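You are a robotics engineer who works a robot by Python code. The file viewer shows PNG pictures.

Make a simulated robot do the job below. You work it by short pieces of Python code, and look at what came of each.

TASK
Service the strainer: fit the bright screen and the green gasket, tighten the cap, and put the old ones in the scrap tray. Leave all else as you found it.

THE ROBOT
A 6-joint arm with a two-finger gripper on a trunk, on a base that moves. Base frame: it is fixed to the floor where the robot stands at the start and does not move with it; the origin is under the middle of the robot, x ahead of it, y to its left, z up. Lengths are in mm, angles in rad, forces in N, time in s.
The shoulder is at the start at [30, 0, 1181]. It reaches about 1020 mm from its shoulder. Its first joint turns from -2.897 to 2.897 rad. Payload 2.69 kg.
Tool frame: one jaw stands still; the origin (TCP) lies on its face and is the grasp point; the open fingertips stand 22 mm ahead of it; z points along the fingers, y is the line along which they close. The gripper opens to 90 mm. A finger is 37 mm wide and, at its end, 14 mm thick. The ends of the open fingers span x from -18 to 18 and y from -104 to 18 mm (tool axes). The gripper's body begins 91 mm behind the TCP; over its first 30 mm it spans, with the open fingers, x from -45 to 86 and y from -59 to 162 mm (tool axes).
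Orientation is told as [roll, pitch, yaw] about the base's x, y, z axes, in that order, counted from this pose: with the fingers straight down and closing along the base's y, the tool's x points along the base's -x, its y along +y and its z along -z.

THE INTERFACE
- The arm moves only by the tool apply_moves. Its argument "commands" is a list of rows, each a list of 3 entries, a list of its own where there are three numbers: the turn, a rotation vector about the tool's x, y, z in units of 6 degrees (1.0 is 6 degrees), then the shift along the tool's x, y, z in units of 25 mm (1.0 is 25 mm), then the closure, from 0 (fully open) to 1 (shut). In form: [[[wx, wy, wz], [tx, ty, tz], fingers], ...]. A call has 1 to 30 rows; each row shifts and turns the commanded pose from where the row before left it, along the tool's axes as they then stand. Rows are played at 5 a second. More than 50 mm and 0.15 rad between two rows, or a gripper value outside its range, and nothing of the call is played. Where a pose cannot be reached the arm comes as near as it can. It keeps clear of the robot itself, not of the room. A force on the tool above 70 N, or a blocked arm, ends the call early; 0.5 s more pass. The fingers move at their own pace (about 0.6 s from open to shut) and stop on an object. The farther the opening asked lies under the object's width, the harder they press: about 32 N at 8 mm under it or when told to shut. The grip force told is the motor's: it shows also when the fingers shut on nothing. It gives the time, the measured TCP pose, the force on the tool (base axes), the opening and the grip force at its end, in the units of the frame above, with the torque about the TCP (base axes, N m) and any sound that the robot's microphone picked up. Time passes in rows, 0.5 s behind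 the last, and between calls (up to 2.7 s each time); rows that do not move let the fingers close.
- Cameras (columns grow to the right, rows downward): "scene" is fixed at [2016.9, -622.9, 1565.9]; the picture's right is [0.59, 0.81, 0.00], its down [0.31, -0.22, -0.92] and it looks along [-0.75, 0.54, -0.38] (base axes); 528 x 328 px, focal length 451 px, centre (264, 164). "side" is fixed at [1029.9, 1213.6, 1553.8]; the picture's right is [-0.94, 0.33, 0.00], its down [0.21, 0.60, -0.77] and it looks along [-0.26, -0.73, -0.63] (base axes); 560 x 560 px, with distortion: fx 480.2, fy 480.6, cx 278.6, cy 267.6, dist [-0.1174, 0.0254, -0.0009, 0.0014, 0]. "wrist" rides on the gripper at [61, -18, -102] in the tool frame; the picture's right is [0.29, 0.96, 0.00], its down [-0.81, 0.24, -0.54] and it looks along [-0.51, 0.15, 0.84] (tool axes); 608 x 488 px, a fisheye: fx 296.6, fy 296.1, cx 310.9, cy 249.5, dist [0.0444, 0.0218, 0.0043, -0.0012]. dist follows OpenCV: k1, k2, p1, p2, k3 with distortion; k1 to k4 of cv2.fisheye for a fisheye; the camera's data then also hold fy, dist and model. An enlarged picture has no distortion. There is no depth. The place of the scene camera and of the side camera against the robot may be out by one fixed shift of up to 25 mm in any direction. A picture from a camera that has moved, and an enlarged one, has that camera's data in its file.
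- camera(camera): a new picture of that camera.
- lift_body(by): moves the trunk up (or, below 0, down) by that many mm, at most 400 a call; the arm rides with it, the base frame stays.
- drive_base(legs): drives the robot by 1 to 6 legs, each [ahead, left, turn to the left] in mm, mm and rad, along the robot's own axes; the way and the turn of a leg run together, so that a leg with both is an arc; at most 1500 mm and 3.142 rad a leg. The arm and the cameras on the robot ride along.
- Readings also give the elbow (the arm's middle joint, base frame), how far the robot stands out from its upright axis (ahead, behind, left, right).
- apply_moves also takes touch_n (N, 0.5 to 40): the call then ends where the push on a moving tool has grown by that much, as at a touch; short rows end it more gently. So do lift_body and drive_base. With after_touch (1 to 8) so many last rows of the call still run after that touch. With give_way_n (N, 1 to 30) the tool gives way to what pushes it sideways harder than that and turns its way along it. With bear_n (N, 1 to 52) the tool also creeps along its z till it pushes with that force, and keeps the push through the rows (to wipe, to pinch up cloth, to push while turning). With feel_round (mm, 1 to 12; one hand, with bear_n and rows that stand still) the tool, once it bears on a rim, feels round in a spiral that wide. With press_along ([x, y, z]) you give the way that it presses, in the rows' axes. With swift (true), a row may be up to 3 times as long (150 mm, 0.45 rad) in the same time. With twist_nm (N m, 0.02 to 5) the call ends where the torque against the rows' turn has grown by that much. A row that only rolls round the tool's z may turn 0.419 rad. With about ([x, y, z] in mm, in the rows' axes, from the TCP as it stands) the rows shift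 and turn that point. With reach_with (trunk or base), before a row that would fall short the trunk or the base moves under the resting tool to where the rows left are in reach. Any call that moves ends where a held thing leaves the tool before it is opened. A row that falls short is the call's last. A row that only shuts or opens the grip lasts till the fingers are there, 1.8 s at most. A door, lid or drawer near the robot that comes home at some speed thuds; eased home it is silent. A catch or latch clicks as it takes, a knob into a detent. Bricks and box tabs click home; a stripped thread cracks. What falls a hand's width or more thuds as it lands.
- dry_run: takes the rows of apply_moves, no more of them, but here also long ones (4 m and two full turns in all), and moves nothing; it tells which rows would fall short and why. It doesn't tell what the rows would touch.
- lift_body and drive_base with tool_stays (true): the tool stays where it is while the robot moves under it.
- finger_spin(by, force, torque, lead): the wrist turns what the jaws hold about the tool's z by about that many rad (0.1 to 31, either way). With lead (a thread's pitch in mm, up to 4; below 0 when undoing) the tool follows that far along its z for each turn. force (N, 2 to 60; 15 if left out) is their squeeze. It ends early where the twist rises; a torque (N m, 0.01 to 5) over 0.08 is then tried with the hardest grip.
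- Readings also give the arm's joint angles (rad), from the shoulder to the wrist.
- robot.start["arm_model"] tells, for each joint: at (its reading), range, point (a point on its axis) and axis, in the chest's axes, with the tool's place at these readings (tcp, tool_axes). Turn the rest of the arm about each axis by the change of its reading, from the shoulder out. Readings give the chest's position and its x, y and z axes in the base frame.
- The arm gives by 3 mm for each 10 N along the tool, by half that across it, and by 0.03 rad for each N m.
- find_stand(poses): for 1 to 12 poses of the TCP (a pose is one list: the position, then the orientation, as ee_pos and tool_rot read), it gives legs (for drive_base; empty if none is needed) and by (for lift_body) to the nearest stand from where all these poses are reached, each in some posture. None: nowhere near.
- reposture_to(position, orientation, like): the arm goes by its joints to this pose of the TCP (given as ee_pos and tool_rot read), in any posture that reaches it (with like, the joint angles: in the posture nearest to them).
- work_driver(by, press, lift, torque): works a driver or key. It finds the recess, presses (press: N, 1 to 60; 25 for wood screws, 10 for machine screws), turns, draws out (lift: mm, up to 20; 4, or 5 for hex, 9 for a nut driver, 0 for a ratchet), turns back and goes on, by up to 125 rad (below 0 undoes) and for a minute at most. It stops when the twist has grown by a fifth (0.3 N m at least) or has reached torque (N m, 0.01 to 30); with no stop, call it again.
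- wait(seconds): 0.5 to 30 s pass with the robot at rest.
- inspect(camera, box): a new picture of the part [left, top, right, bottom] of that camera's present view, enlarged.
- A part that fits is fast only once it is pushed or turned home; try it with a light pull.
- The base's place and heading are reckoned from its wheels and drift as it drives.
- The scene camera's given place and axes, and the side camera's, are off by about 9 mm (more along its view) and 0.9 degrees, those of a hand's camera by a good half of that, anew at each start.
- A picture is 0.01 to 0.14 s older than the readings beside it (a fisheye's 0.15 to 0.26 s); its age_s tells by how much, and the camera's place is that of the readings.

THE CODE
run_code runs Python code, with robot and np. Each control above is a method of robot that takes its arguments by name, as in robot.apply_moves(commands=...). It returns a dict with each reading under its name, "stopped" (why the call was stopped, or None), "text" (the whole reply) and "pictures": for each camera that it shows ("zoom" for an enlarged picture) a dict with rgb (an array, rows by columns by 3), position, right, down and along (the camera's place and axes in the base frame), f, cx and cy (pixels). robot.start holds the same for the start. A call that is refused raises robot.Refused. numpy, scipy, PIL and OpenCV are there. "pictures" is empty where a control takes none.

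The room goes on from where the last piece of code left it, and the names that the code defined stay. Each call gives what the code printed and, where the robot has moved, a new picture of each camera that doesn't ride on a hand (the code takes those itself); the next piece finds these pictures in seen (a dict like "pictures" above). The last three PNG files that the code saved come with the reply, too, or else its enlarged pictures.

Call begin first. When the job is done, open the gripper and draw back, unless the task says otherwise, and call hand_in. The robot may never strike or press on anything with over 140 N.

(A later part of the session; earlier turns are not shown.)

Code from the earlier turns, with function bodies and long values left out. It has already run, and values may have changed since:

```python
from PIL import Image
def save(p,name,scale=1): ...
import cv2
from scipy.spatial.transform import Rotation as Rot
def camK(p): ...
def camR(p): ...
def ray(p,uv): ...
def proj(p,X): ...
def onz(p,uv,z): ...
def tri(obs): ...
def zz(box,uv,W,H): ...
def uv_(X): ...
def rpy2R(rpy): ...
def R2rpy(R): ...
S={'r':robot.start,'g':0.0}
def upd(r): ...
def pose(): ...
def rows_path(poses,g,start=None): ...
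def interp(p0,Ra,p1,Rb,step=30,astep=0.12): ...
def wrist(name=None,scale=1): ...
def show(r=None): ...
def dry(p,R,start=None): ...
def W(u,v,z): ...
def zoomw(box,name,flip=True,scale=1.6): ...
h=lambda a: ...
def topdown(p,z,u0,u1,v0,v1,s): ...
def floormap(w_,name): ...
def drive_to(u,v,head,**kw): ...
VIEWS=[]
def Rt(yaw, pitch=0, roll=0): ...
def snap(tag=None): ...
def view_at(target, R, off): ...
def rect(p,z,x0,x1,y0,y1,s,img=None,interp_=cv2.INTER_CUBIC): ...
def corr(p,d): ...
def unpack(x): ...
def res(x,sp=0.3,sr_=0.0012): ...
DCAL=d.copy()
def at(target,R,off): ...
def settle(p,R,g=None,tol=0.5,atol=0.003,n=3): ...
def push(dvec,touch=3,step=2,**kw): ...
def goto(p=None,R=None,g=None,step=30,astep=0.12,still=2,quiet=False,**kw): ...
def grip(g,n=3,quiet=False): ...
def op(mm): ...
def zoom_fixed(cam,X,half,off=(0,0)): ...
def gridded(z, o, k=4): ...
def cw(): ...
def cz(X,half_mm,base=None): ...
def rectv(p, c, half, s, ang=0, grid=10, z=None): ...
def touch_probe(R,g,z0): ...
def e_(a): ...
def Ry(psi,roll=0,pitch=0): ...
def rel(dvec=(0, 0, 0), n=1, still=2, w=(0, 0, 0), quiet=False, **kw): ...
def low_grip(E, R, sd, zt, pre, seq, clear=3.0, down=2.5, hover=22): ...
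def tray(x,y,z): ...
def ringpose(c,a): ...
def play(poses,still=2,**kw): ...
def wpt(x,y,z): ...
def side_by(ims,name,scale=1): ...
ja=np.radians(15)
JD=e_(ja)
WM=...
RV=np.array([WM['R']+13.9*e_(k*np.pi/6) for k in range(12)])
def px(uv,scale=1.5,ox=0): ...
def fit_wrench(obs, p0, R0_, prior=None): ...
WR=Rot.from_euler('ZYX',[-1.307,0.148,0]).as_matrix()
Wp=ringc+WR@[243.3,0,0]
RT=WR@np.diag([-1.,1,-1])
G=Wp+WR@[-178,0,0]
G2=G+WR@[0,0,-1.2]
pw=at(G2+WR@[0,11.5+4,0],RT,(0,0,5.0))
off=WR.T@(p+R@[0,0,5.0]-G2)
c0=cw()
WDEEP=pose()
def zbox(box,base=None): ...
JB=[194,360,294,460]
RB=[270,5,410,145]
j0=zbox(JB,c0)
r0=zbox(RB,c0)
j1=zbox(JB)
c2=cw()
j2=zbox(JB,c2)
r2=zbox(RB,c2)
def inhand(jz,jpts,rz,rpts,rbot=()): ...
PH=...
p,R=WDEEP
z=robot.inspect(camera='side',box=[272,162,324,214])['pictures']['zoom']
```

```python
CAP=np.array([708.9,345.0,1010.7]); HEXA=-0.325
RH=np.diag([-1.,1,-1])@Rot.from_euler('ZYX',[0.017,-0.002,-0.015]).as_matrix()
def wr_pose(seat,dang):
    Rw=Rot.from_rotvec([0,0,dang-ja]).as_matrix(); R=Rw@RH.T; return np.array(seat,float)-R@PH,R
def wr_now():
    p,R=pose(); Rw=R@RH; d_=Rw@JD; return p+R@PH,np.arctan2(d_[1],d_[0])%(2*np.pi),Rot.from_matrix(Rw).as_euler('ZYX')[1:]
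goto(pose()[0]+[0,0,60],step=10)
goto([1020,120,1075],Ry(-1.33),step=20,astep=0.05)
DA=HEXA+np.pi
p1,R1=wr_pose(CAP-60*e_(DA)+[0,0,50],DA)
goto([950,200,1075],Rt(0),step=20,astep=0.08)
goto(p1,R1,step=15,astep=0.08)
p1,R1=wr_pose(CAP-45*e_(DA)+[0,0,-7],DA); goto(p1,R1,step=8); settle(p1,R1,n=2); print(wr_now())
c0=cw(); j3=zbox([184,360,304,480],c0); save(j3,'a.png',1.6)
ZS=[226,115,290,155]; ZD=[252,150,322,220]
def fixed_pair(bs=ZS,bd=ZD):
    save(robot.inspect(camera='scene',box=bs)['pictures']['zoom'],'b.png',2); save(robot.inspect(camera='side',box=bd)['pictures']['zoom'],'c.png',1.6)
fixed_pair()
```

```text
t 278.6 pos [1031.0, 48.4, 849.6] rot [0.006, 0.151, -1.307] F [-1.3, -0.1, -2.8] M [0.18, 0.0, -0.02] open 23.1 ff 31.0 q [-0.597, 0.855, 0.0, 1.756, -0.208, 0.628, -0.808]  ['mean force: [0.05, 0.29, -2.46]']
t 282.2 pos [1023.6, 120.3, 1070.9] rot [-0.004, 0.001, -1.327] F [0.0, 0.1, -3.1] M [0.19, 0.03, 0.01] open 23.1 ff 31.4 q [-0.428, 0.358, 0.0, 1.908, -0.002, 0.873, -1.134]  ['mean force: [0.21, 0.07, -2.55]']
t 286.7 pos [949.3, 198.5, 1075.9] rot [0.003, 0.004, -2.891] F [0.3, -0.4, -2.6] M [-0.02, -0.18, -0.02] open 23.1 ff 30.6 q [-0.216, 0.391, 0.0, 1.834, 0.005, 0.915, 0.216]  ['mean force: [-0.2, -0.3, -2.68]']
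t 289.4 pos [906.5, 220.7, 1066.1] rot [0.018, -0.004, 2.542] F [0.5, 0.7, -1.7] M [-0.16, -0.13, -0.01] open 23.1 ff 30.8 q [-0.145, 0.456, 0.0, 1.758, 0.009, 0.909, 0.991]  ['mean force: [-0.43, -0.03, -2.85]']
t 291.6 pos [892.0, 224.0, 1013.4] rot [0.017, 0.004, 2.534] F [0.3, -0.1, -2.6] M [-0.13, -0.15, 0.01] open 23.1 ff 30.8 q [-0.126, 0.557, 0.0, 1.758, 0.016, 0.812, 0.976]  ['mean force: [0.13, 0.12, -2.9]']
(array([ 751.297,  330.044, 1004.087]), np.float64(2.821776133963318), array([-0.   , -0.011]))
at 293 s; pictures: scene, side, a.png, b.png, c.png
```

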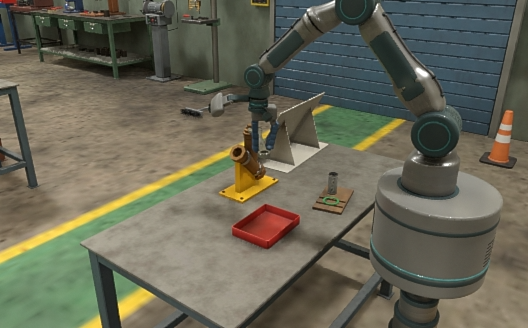

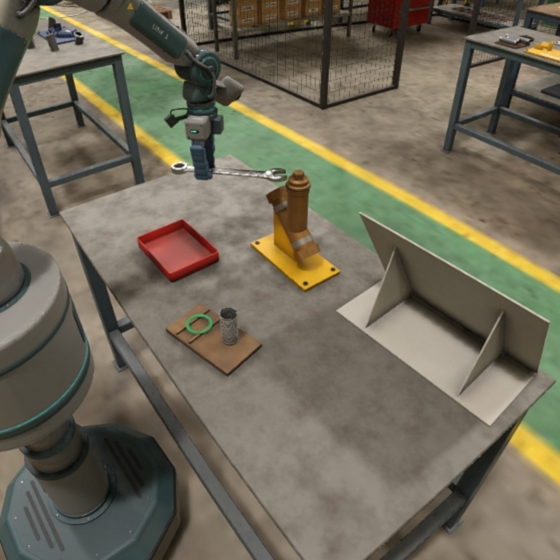

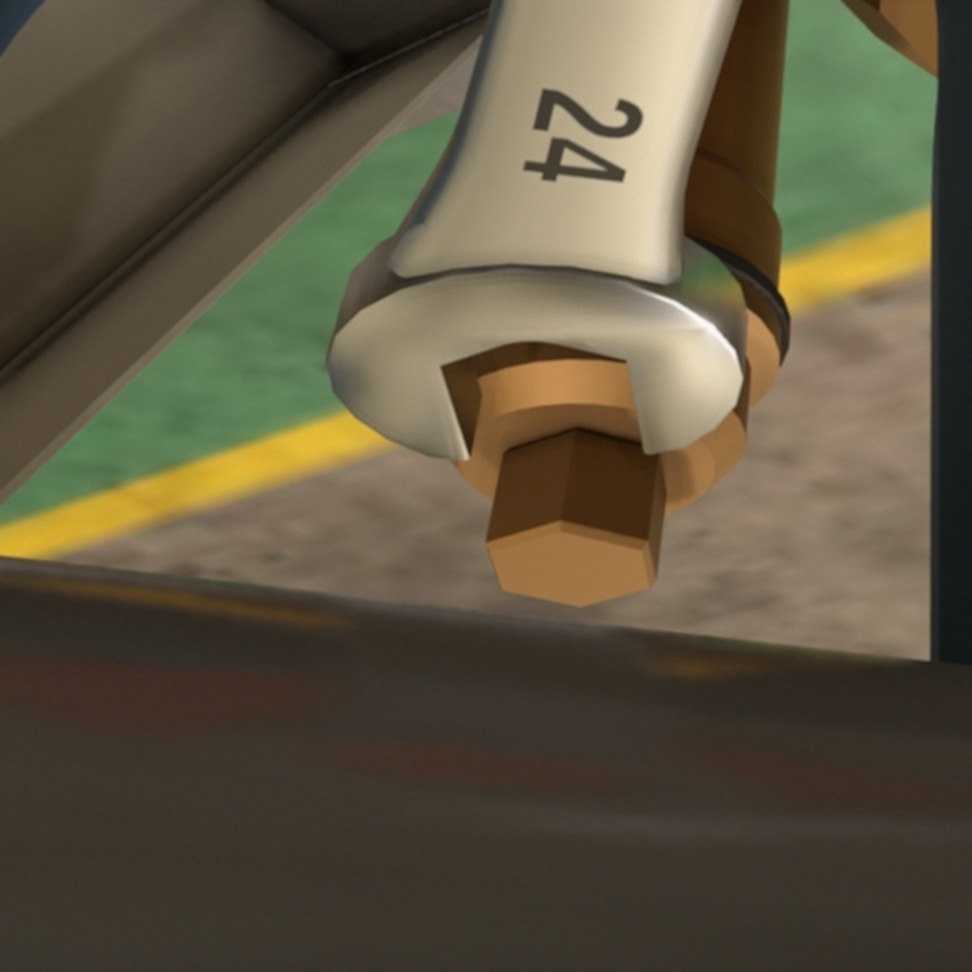

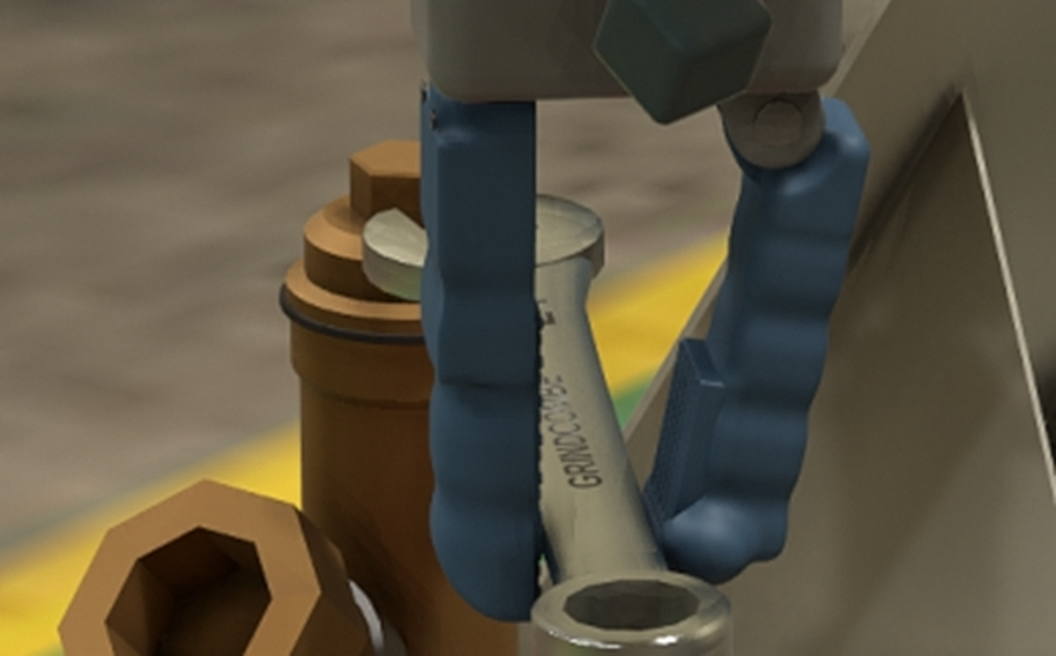

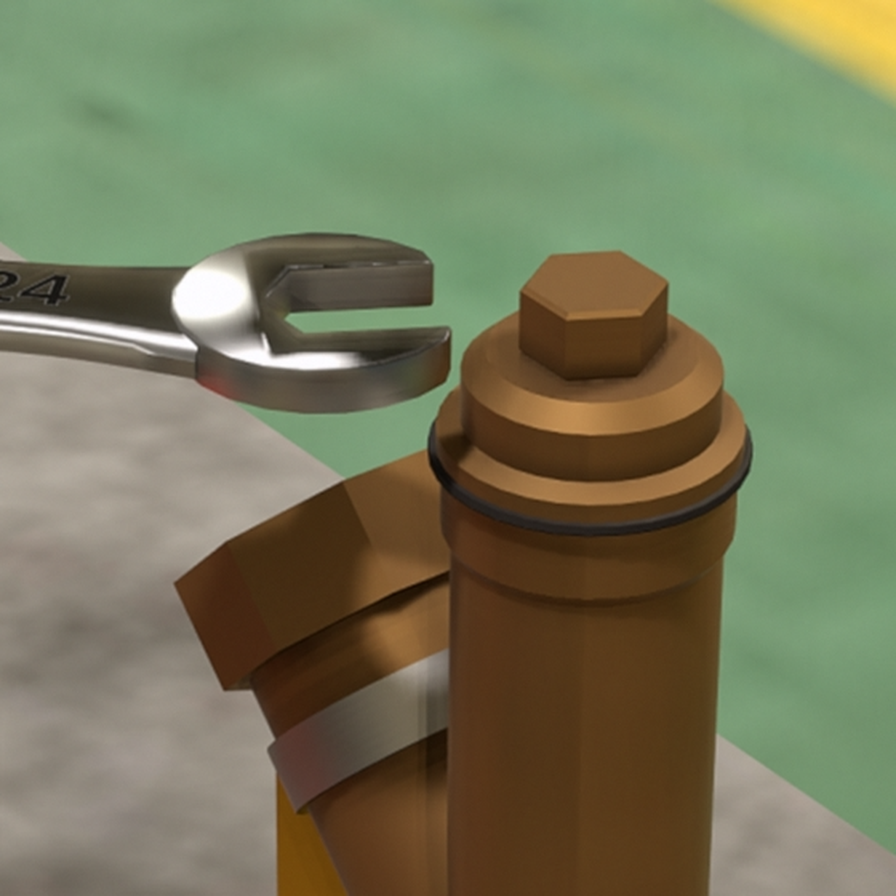

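```python
def hexpts(c,a,r=13.86): return np.array([np.array(c,float)+r*e_(a+k*np.pi/3) for k in range(6)])
def circ(c,r,n=48): return np.array([np.array(c,float)+r*e_(k*2*np.pi/n) for k in range(n)])
def overlay(pic,curves,name=None,scale=1.6):
    a=cv2.resize(pic['rgb'],None,fx=scale,fy=scale,interpolation=cv2.INTER_CUBIC)
    for P,closed,col in curves:
        uv=((proj(pic,P)+0.5)*scale-0.5); cv2.polylines(a,[(uv*16).astype(np.int32)],closed,col,1,cv2.LINE_AA,4)
    if name: Image.fromarray(a).save(name)
    return a
def jaw_curve(pic):
    p,R=pic['tcp'],pic['R']; return np.array([p+R@(PH+RH@WM[k]) for k in 'ABCD'])
def hex_fit(pic,uvs,z):
    P=onz(pic,uvs,z); c=P.mean(0); d=P-c; a=np.angle(np.exp(6j*np.arctan2(d[:,1],d[:,0])).sum())/6; return c,a,np.linalg.norm(d,axis=1).mean()
hc,ha_,hr=hex_fit(j3,px([(486,545),(560,520),(648,543),(656,584),(581,606),(503,590)],1.6),1010.2); print(hc,ha_,hr)
s_,da,_=wr_now(); print('hex in jaw frame',(hc-s_)@e_(da),(hc-s_)@e_(da+np.pi/2),(hc-s_)[2])
overlay(j3,[(hexpts(CAP,HEXA),True,(0,255,0)),(hexpts(CAP-[0,0,14],HEXA),True,(0,255,0)),(jaw_curve(j3),False,(255,0,0)),(circ(CAP-[0,0,35.2],30.5),True,(0,255,255))],'a.png')
```

```text
[ 701.439  347.392 1010.2  ] -0.30174734284267984 14.553127741017953
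hex in jaw frame 52.783768333065176 -0.7926839674839358 6.1128264150034965
at 293 s; pictures: a.png
```

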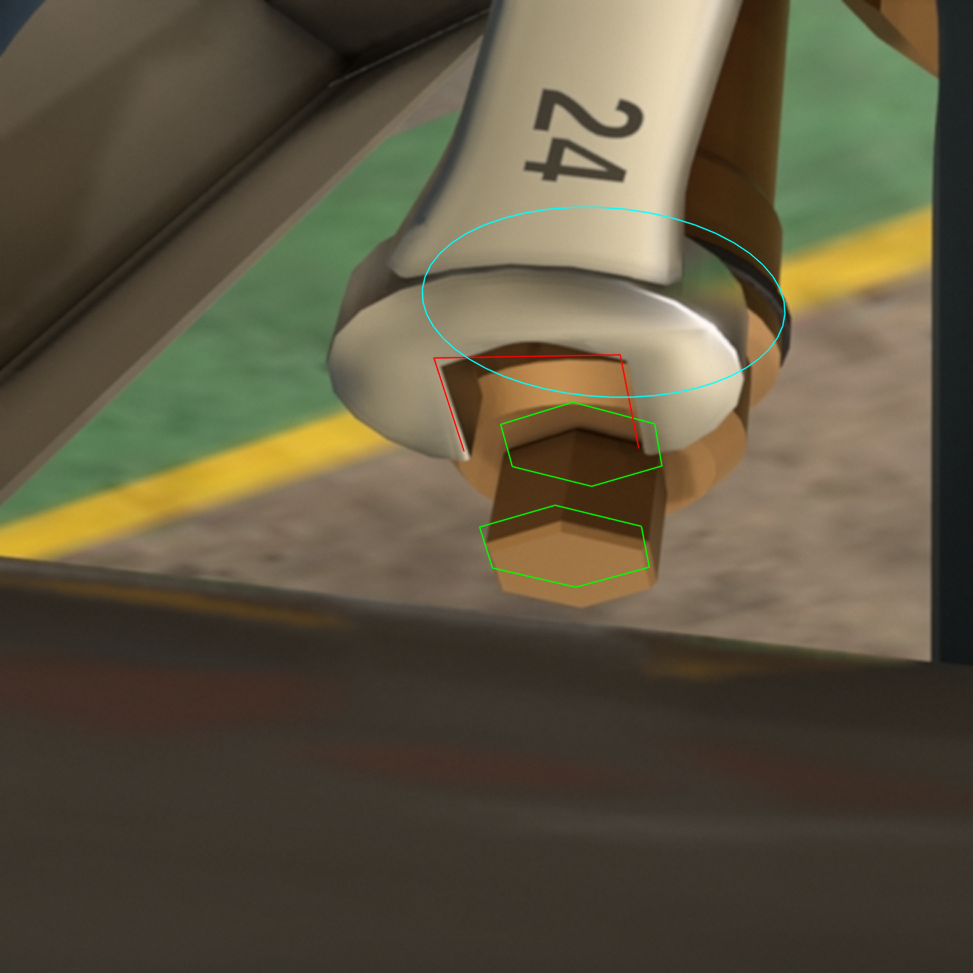

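```python
# nominal camera mount, so that a picture gives its own tool pose
Ms=[(v['R'].T@(v['position']-v['tcp']),v['R'].T@camR(v).T) for v in VIEWS]
MP=np.mean([m[0] for m in Ms],0); MR=Rot.from_matrix([m[1] for m in Ms]).mean().as_matrix(); print(MP,np.std([m[0] for m in Ms],0),MR)
def cw():
    p=wrist(); q=corr(p,DCAL); q['raw']=p; U,_,Vt=np.linalg.svd(camR(p).T@MR.T); q['R']=U@Vt; q['tcp']=p['position']-q['R']@MP; return q
rel([0,0,-0.7],1,quiet=True)
rel(e_(DA)*15,5); print(wr_now())
r=push(e_(DA)*33,touch=4,step=1.1); upd(robot.wait(seconds=0.5)); show(); print(wr_now())
c0=cw(); j3=zbox([184,360,304,480],c0); save(j3,'a.png',1.6); fixed_pair()
```

```text
[  60.818  -18.167 -101.746] [0.785 0.768 0.851] [[ 0.288 -0.808 -0.514]
 [ 0.958  0.243  0.155]
 [ 0.    -0.536  0.844]]
t 294.7 pos [879.3, 228.5, 1012.2] rot [0.004, 0.002, 2.543] F [-0.3, 0.6, -2.9] M [-0.15, -0.14, 0.01] open 23.1 ff 30.9 q [-0.115, 0.585, 0.0, 1.71, 0.007, 0.84, 0.963]  ['mean force: [-0.22, 0.4, -2.86]']
(array([ 737.897,  334.344, 1005.787]), np.float64(2.821776133963318), array([-0.   , -0.011]))
t 297.1 pos [872.3, 231.1, 1011.9] rot [0.004, 0.002, 2.541] F [0.0, 0.2, -2.6] M [-0.11, -0.08, -0.04] open 23.1 ff 30.8 q [-0.106, 0.592, 0.0, 1.693, 0.007, 0.848, 0.955] STOP: stopped in row 9: the force on the tool changed by as much as was asked; the commanded pose now lies on the row's line, as far along as the tool got ["stopped in row 9: the force on the tool changed by as much as was asked; the commanded pose now lies on the row's line, as far along as the tool got"]
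t 297.6 pos [872.3, 231.1, 1012.0] rot [0.006, 0.0, 2.542] F [-0.2, 1.2, -3.6] M [-0.15, -0.1, -0.09] open 23.1 ff 31.1 q [-0.106, 0.592, 0.0, 1.695, 0.007, 0.848, 0.955]  ['mean force: [-0.23, 0.42, -2.42]']
(array([ 730.986,  337.083, 1005.925]), np.float64(2.8207762417289217), array([-0.002, -0.009]))
at 298 s; pictures: scene, side, a.png, b.png, c.png
```

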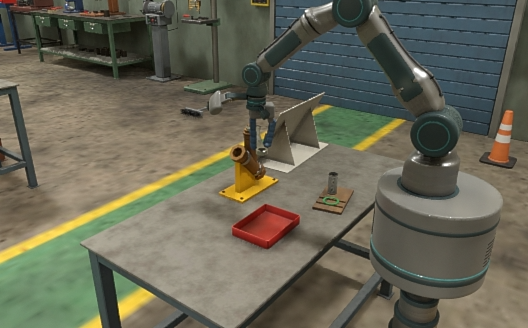

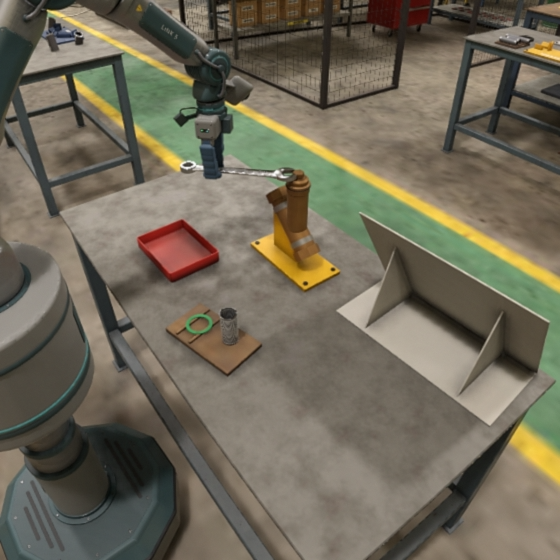

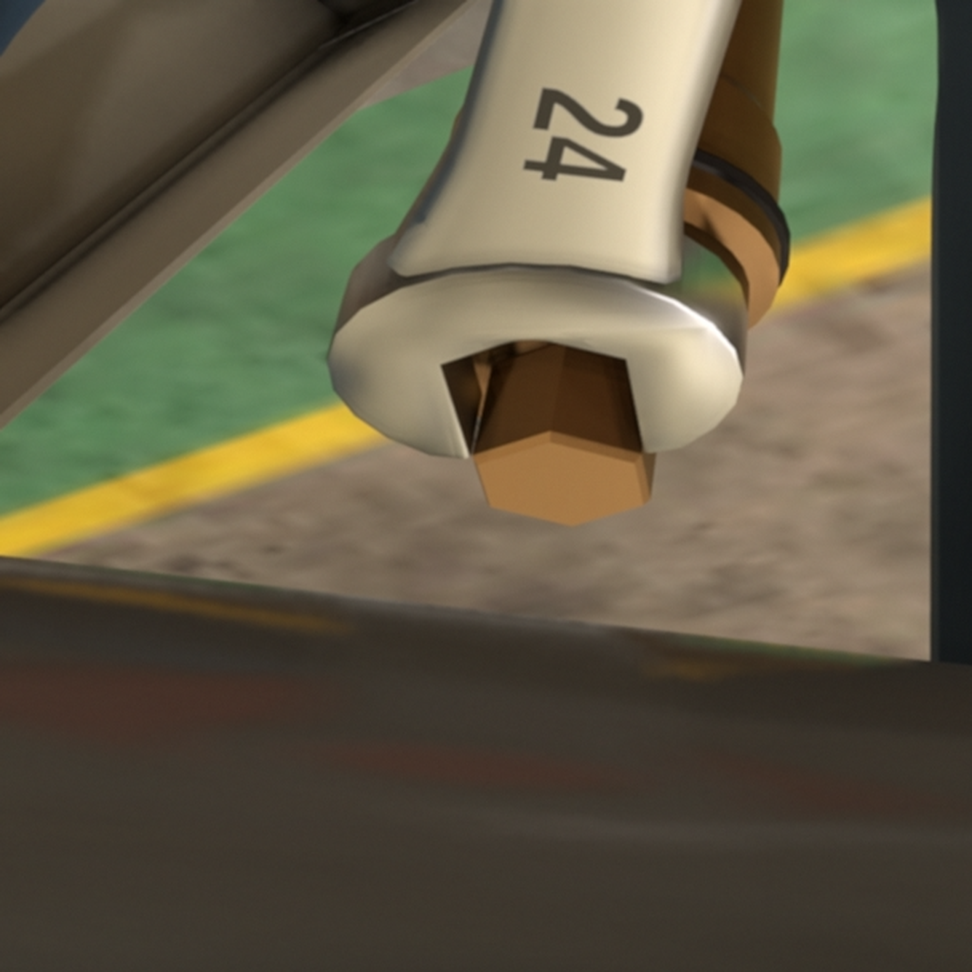

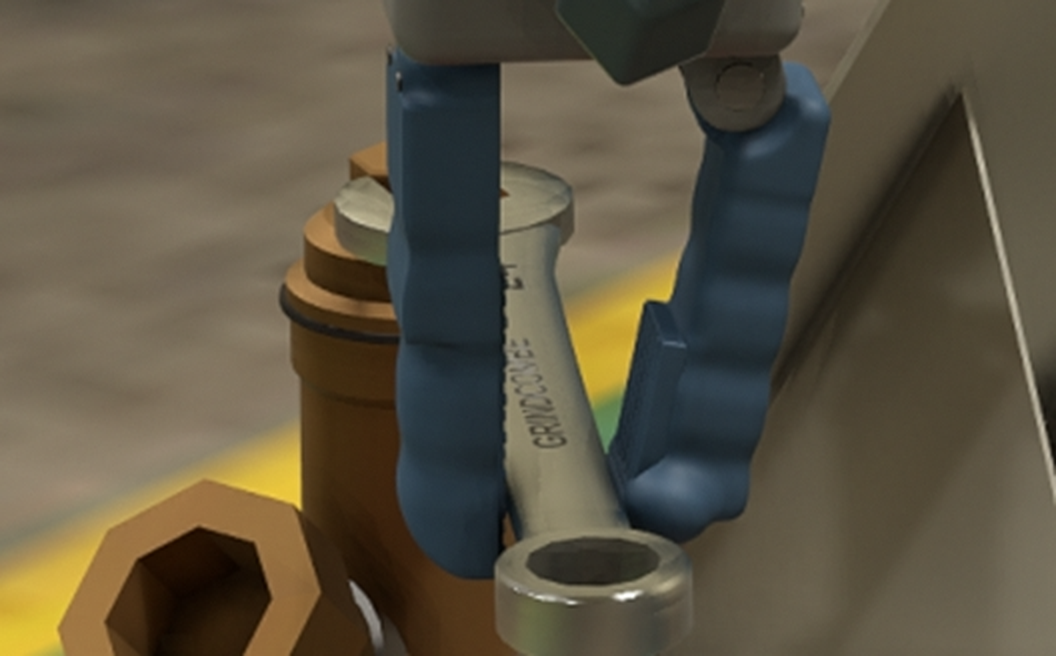

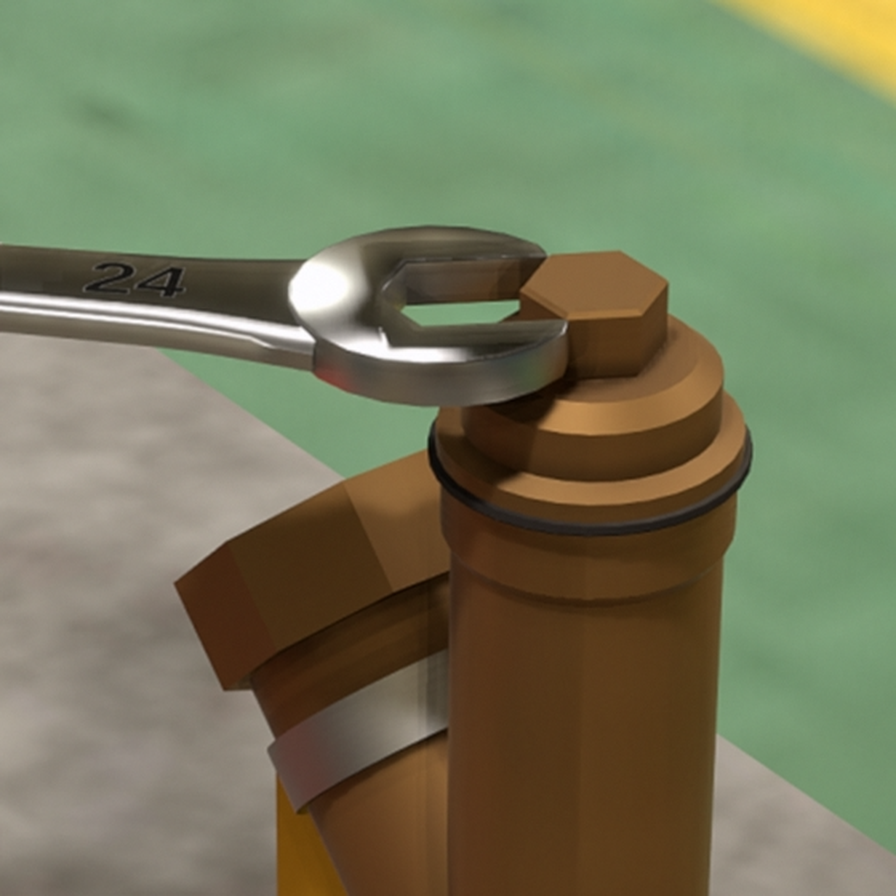

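```python
rel(0.4*e_(DA+np.pi/2)+[0,0,-1.6],1)
r=push(e_(DA)*27,touch=5,step=1.0); upd(robot.wait(seconds=0.5)); show(); print(wr_now())
c0=cw(); j3=zbox([184,360,304,480],c0); save(j3,'a.png',1.6); fixed_pair()
```

```text
t 298.4 pos [872.0, 230.9, 1011.4] rot [0.006, -0.001, 2.54] F [1.5, -0.3, -2.5] M [-0.06, -0.03, -0.11] open 23.1 ff 30.4 q [-0.106, 0.593, 0.0, 1.693, 0.003, 0.845, 0.958]  ['mean force: [1.37, 0.46, -1.9]']
t 300.6 pos [866.2, 232.8, 1009.7] rot [0.008, 0.0, 2.535] F [1.0, 0.3, -2.3] M [-0.11, -0.08, -0.19] open 23.1 ff 31.2 q [-0.099, 0.606, 0.0, 1.674, 0.005, 0.853, 0.955] STOP: stopped in row 8: the force on the tool changed by as much as was asked; the commanded pose now lies on the row's line, as far along as the tool got ["stopped in row 8: the force on the tool changed by as much as was asked; the commanded pose now lies on the row's line, as far along as the tool got"]
t 301.1 pos [866.5, 232.8, 1009.3] rot [0.009, -0.003, 2.537] F [1.9, -0.1, -1.9] M [-0.02, 0.04, -0.22] open 23.1 ff 31.1 q [-0.101, 0.606, 0.0, 1.677, 0.0, 0.848, 0.958]  ['mean force: [1.7, 0.23, -2.1]']
(array([ 725.693,  339.483, 1003.731]), np.float64(2.8157775392367124), array([-0.005, -0.006]))
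at 301 s; pictures: scene, side, a.png, b.png, c.png
```

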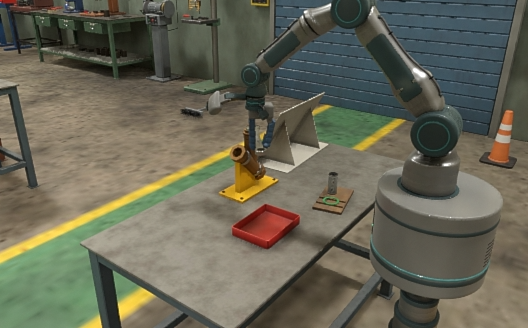

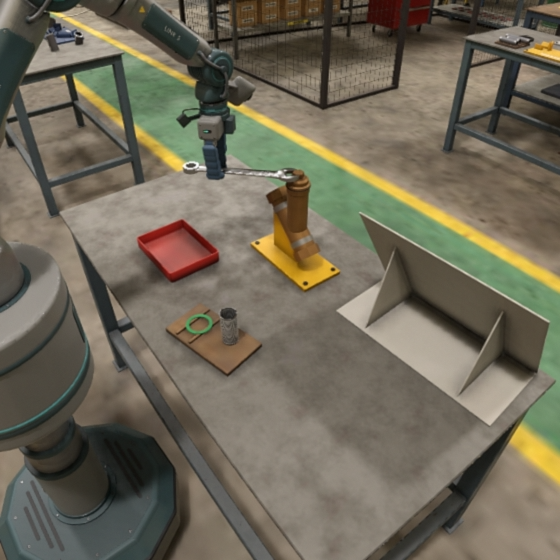

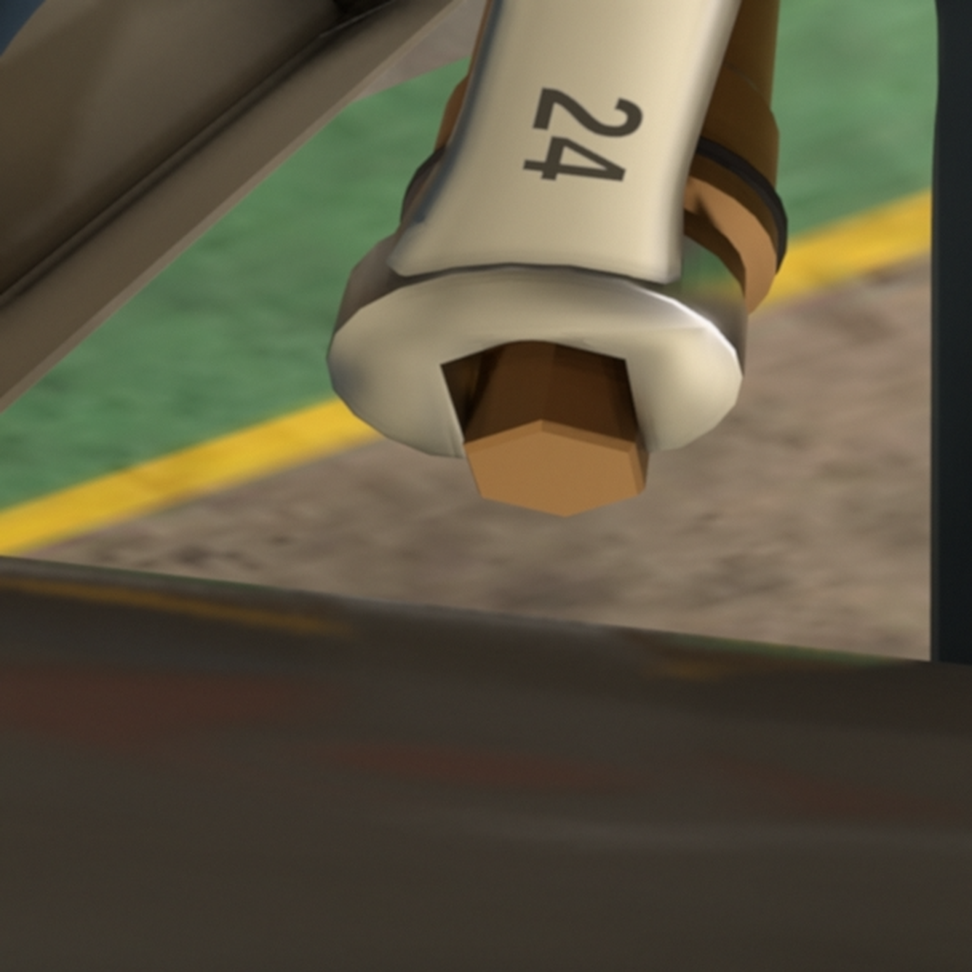

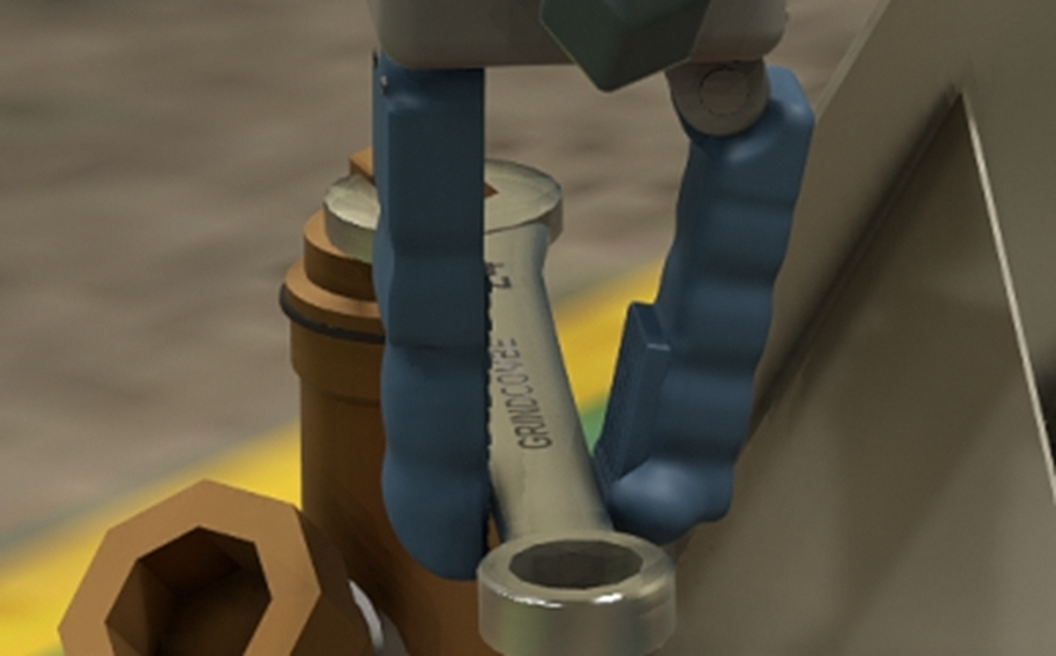

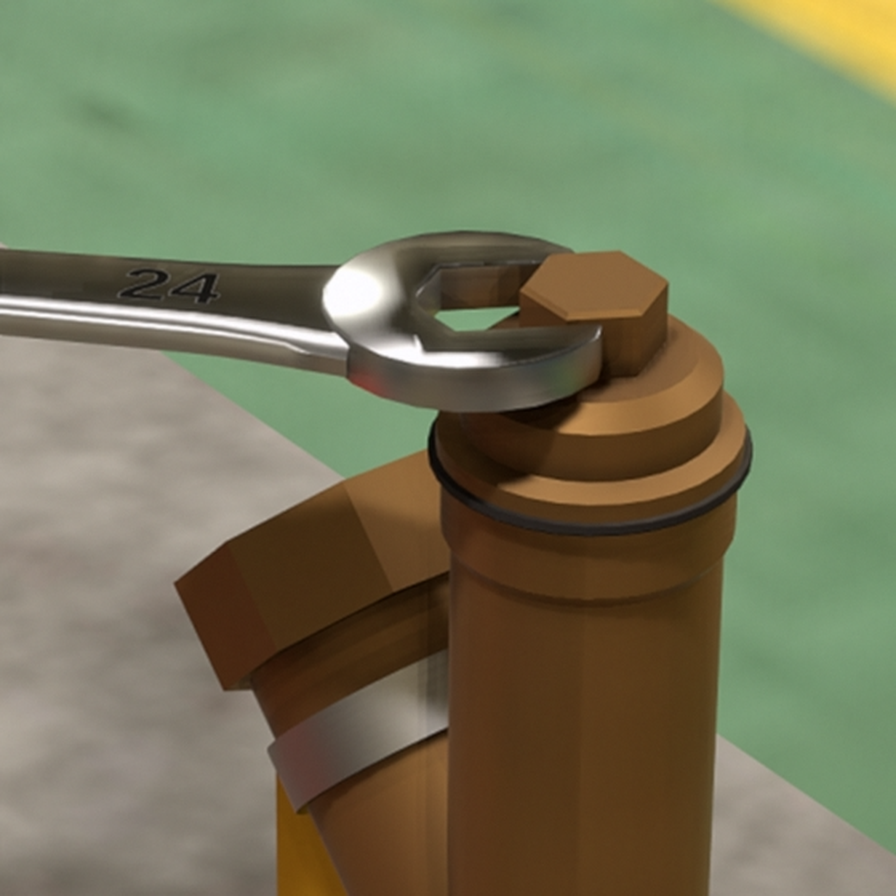

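```python
WF=np.array([0,0,-2.78])
def head_load():
    r=S['r']; p,R=pose(); F=np.array(r.get('mean force',r['ft_force']))-WF
    com=R@(PH+RH@[-110,0,0])/1000; Mo=np.array(r['moment'])-np.cross(com,WF)
    s_,da,_=wr_now(); arm=(s_-p)/1000; Mh=Mo-np.cross(arm,F)
    return np.array([F@e_(da),F@e_(da+np.pi/2),F[2]]),Mh,Mo
def slide_in(dang,dist,lim=6,stepmm=2.5):
    done=0
    for i in range(30):
        F,Mh,Mo=head_load(); s_,da,_=wr_now()
        print('left',((CAP-s_)@e_(dang)).round(1),'lat',((CAP-s_)@e_(dang+np.pi/2)).round(1),'z',(s_[2]-CAP[2]).round(1),'F',F.round(1),'M',Mo.round(2))
        if F[0]<-lim or done>=dist: break
        lat=np.clip(Mo[2]/0.18*0.7,-0.8,0.8); up=np.clip(F[2]*0.7,0,0.8) if F[2]>0.5 else 0
        rel(e_(dang)*stepmm+lat*e_(dang+np.pi/2)+[0,0,up],2,still=3,quiet=True); done+=stepmm
slide_in(DA,22,stepmm=2)
c0=cw(); j3=zbox([184,360,304,480],c0); save(j3,'a.png',1.6); fixed_pair()
```

```text
left 17.7 lat 0.1 z -7.0 F [-1.5 -0.8  0.7] M [ 0.11  0.18 -0.22]
left 16.7 lat 0.2 z -6.8 F [-3.1 -0.1  0.2] M [-0.02  0.03 -0.17]
left 13.4 lat 0.0 z -7.4 F [-3.   0.9  0.2] M [-0.04 -0.03  0.  ]
left 13.9 lat -0.1 z -6.5 F [-4.3  0.2  0.5] M [-0.03  0.09 -0.17]
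left 10.5 lat 0.5 z -6.9 F [-2.8  0.8 -0.2] M [-0.01  0.02  0.03]
left 7.2 lat 0.8 z -8.0 F [-1.8  0.9 -0.2] M [-0.   -0.01  0.1 ]
left 7.3 lat 0.2 z -7.7 F [-3.6 -0.2 -0.3] M [-0.04  0.02 -0.07]
left 5.4 lat 0.8 z -5.7 F [-3.6  0.6  0.1] M [-0.01  0.08 -0.08]
left 0.1 lat -0.9 z -7.1 F [-0.5  1.  -0.1] M [-0.01 -0.06  0.2 ]
left 0.2 lat -0.8 z -6.9 F [-0.3 -0.1  0.3] M [0.01 0.03 0.  ]
left -0.5 lat 1.1 z -6.2 F [-5.3 -0.4  0.7] M [-0.04  0.1  -0.26]
left -0.5 lat 1.3 z -6.2 F [-10.7   2.    0.2] M [-0.03  0.1  -0.17]
at 313 s; pictures: scene, side, a.png, b.png, c.png
```

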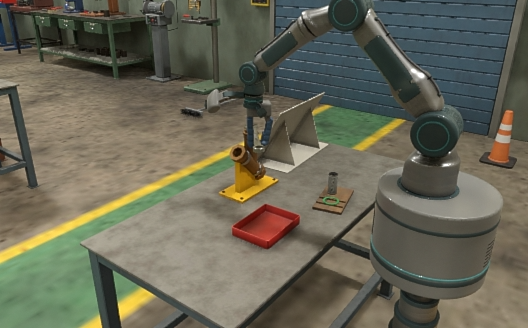

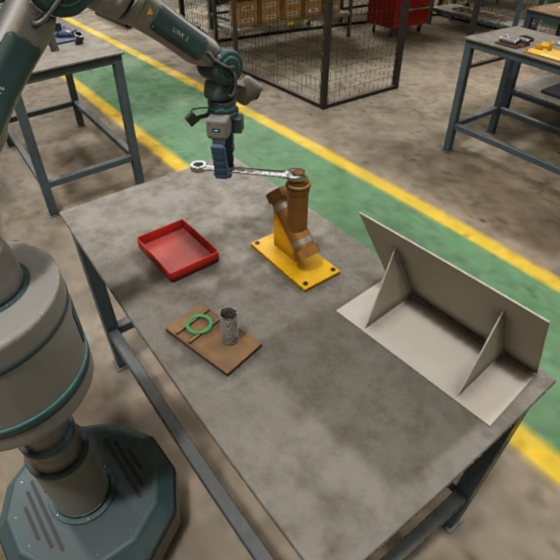

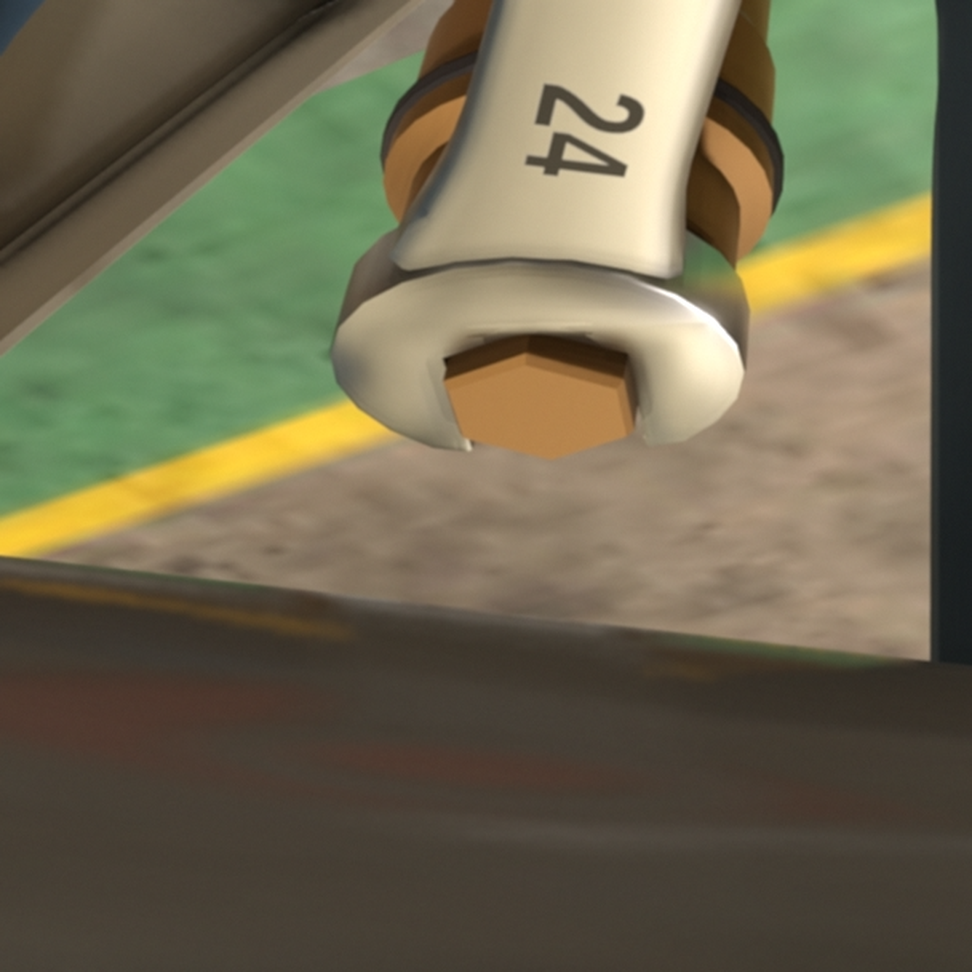

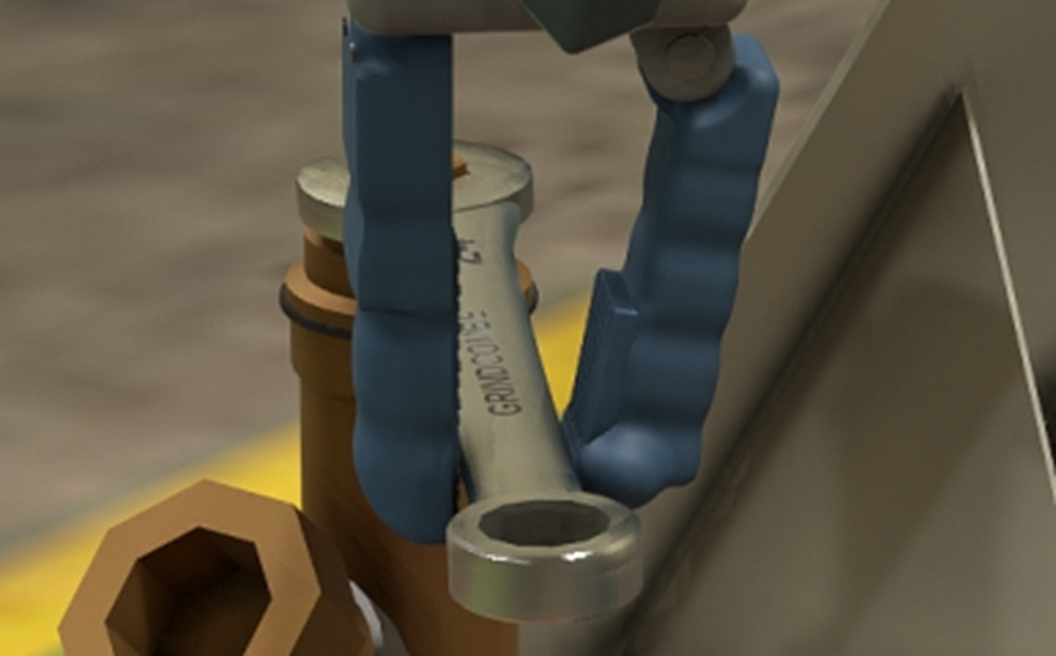

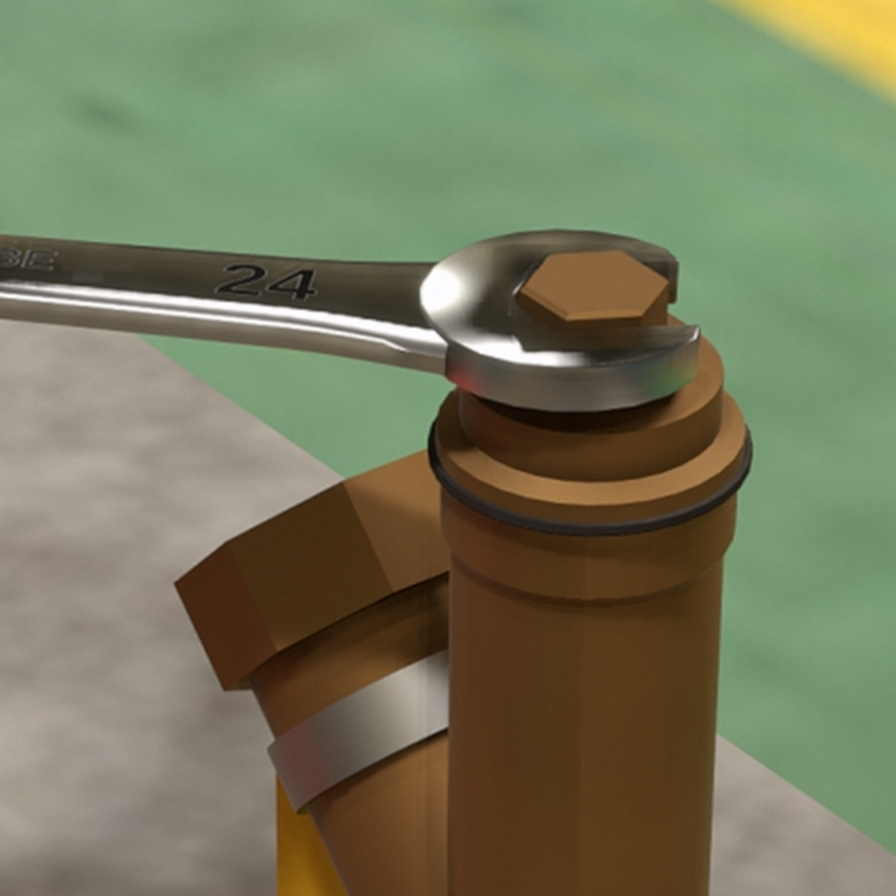

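```python
def cap_torque():
    r=S['r']; p,R=pose(); F=np.array(r.get('mean force',r['ft_force'])); return r['moment'][2]+np.cross((p-CAP)/1000,F)[2]
def turn(dphi,n=1,still=3,dz=0,**kw):
    p,R=pose(); w=R.T@np.array([0,0,dphi/n])/np.radians(6); t=R.T@np.array([0,0,dz/n])/25
    return upd(robot.apply_moves(commands=[[list(w),list(t),S['g']]]*n+[[[0,0,0],[0,0,0],S['g']]]*still,about=[float(a) for a in PH],**kw))
def wlog(tag=''):
    F,Mh,Mo=head_load(); s_,da,tl=wr_now(); r=S['r']
    print(tag,'ang %.3f'%da,'T %.2f'%cap_torque(),'F',F.round(1),'M',Mo.round(2),'seat',(s_-CAP).round(1),'open',r['opening'],r['finger_force'],r['stopped'] or '',[l for l in r['text'].split('\n') if 'sound' in l or 'hear' in l] or '')
rel(-0.8*e_(DA),1,still=3,quiet=True); wlog()
cmd=0
for i in range(16):
    turn(0.008); cmd+=0.008; wlog('%.3f'%cmd)
    if abs(cap_torque())>6.5 or S['r']['stopped']: break
c0=cw(); j3=zbox([184,360,304,480],c0); save(j3,'a.png',1.6); fixed_pair()
```

```text
ang 2.816 T 0.06 F [-11.7   2.5   0.1] M [-0.04  0.06 -0.17] seat [ 0.   1.5 -6.2] open 23.1 31.1  
0.008 ang 2.822 T -0.03 F [-10.4   3.1   0.5] M [-0.    0.07 -0.11] seat [-1.9  0.5 -7.7] open 23.1 31.6  
0.016 ang 2.832 T 0.00 F [-10.4   3.    0.4] M [-0.03  0.09 -0.09] seat [-0.5 -0.6 -7.2] open 23.1 31.0  
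0.024 ang 2.840 T -0.07 F [-10.7   2.8   0.9] M [-0.07  0.14 -0.22] seat [-1.9 -0.6 -7.4] open 23.1 31.3  
0.032 ang 2.852 T -0.32 F [-6.4  3.7 -0.1] M [-0.12  0.1  -0.06] seat [-0.8 -0.2 -7.7] open 23.1 31.0  
0.040 ang 2.861 T -0.33 F [-6.8  4.   0.6] M [-0.16  0.13 -0.04] seat [-1.4 -0.2 -7.3] open 23.1 31.4  
0.048 ang 2.867 T -0.34 F [-6.6  4.3  0.3] M [-0.15  0.12  0.  ] seat [-1.2 -0.4 -7.2] open 23.1 31.2  
0.056 ang 2.875 T -0.36 F [-6.9  4.5  0.4] M [-0.19  0.06  0.  ] seat [-2.2  0.9 -7.3] open 23.1 31.5  
0.064 ang 2.885 T -0.31 F [-6.9  4.4 -0.1] M [-0.04  0.14  0.04] seat [ 0.3  0.7 -7. ] open 22.8 31.4  
0.072 ang 2.891 T -0.40 F [-9.5  5.8  1.2] M [0.01 0.16 0.02] seat [-1.5  0.3 -6.4] open 22.8 30.8  
0.080 ang 2.902 T -0.42 F [-10.    5.8   1.5] M [-0.09  0.18 -0.02] seat [-0.9 -0.5 -5.1] open 22.8 31.2  
0.088 ang 2.905 T -0.30 F [-8.4  4.7  0.7] M [-0.06  0.11  0.02] seat [-1.1  2.2 -7.7] open 22.8 31.4  
0.096 ang 2.913 T -0.39 F [-7.6  4.6  1. ] M [-0.02  0.18 -0.04] seat [-0.4  0.2 -7.3] open 22.8 31.2  
0.104 ang 2.917 T -0.18 F [-8.7  3.6  1.4] M [ 0.05  0.19 -0.07] seat [-0.9  0.8 -7.8] open 22.8 31.3  
0.112 ang 2.925 T -0.26 F [-7.9  3.9  0.5] M [-0.12  0.06 -0.07] seat [-1.3 -0.4 -8.3] open 22.8 31.4  
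0.120 ang 2.941 T -0.48 F [-8.6  5.5  0.3] M [-0.06  0.07 -0.04] seat [-1.3  1.2 -6.9] open 22.8 31.3  
0.128 ang 2.947 T -0.34 F [-9.7  4.8  0.9] M [ 0.02  0.16 -0.07] seat [ 0.6  0.9 -6.8] open 22.8 30.9
at 329 s; pictures: scene, side, a.png, b.png, c.png
```

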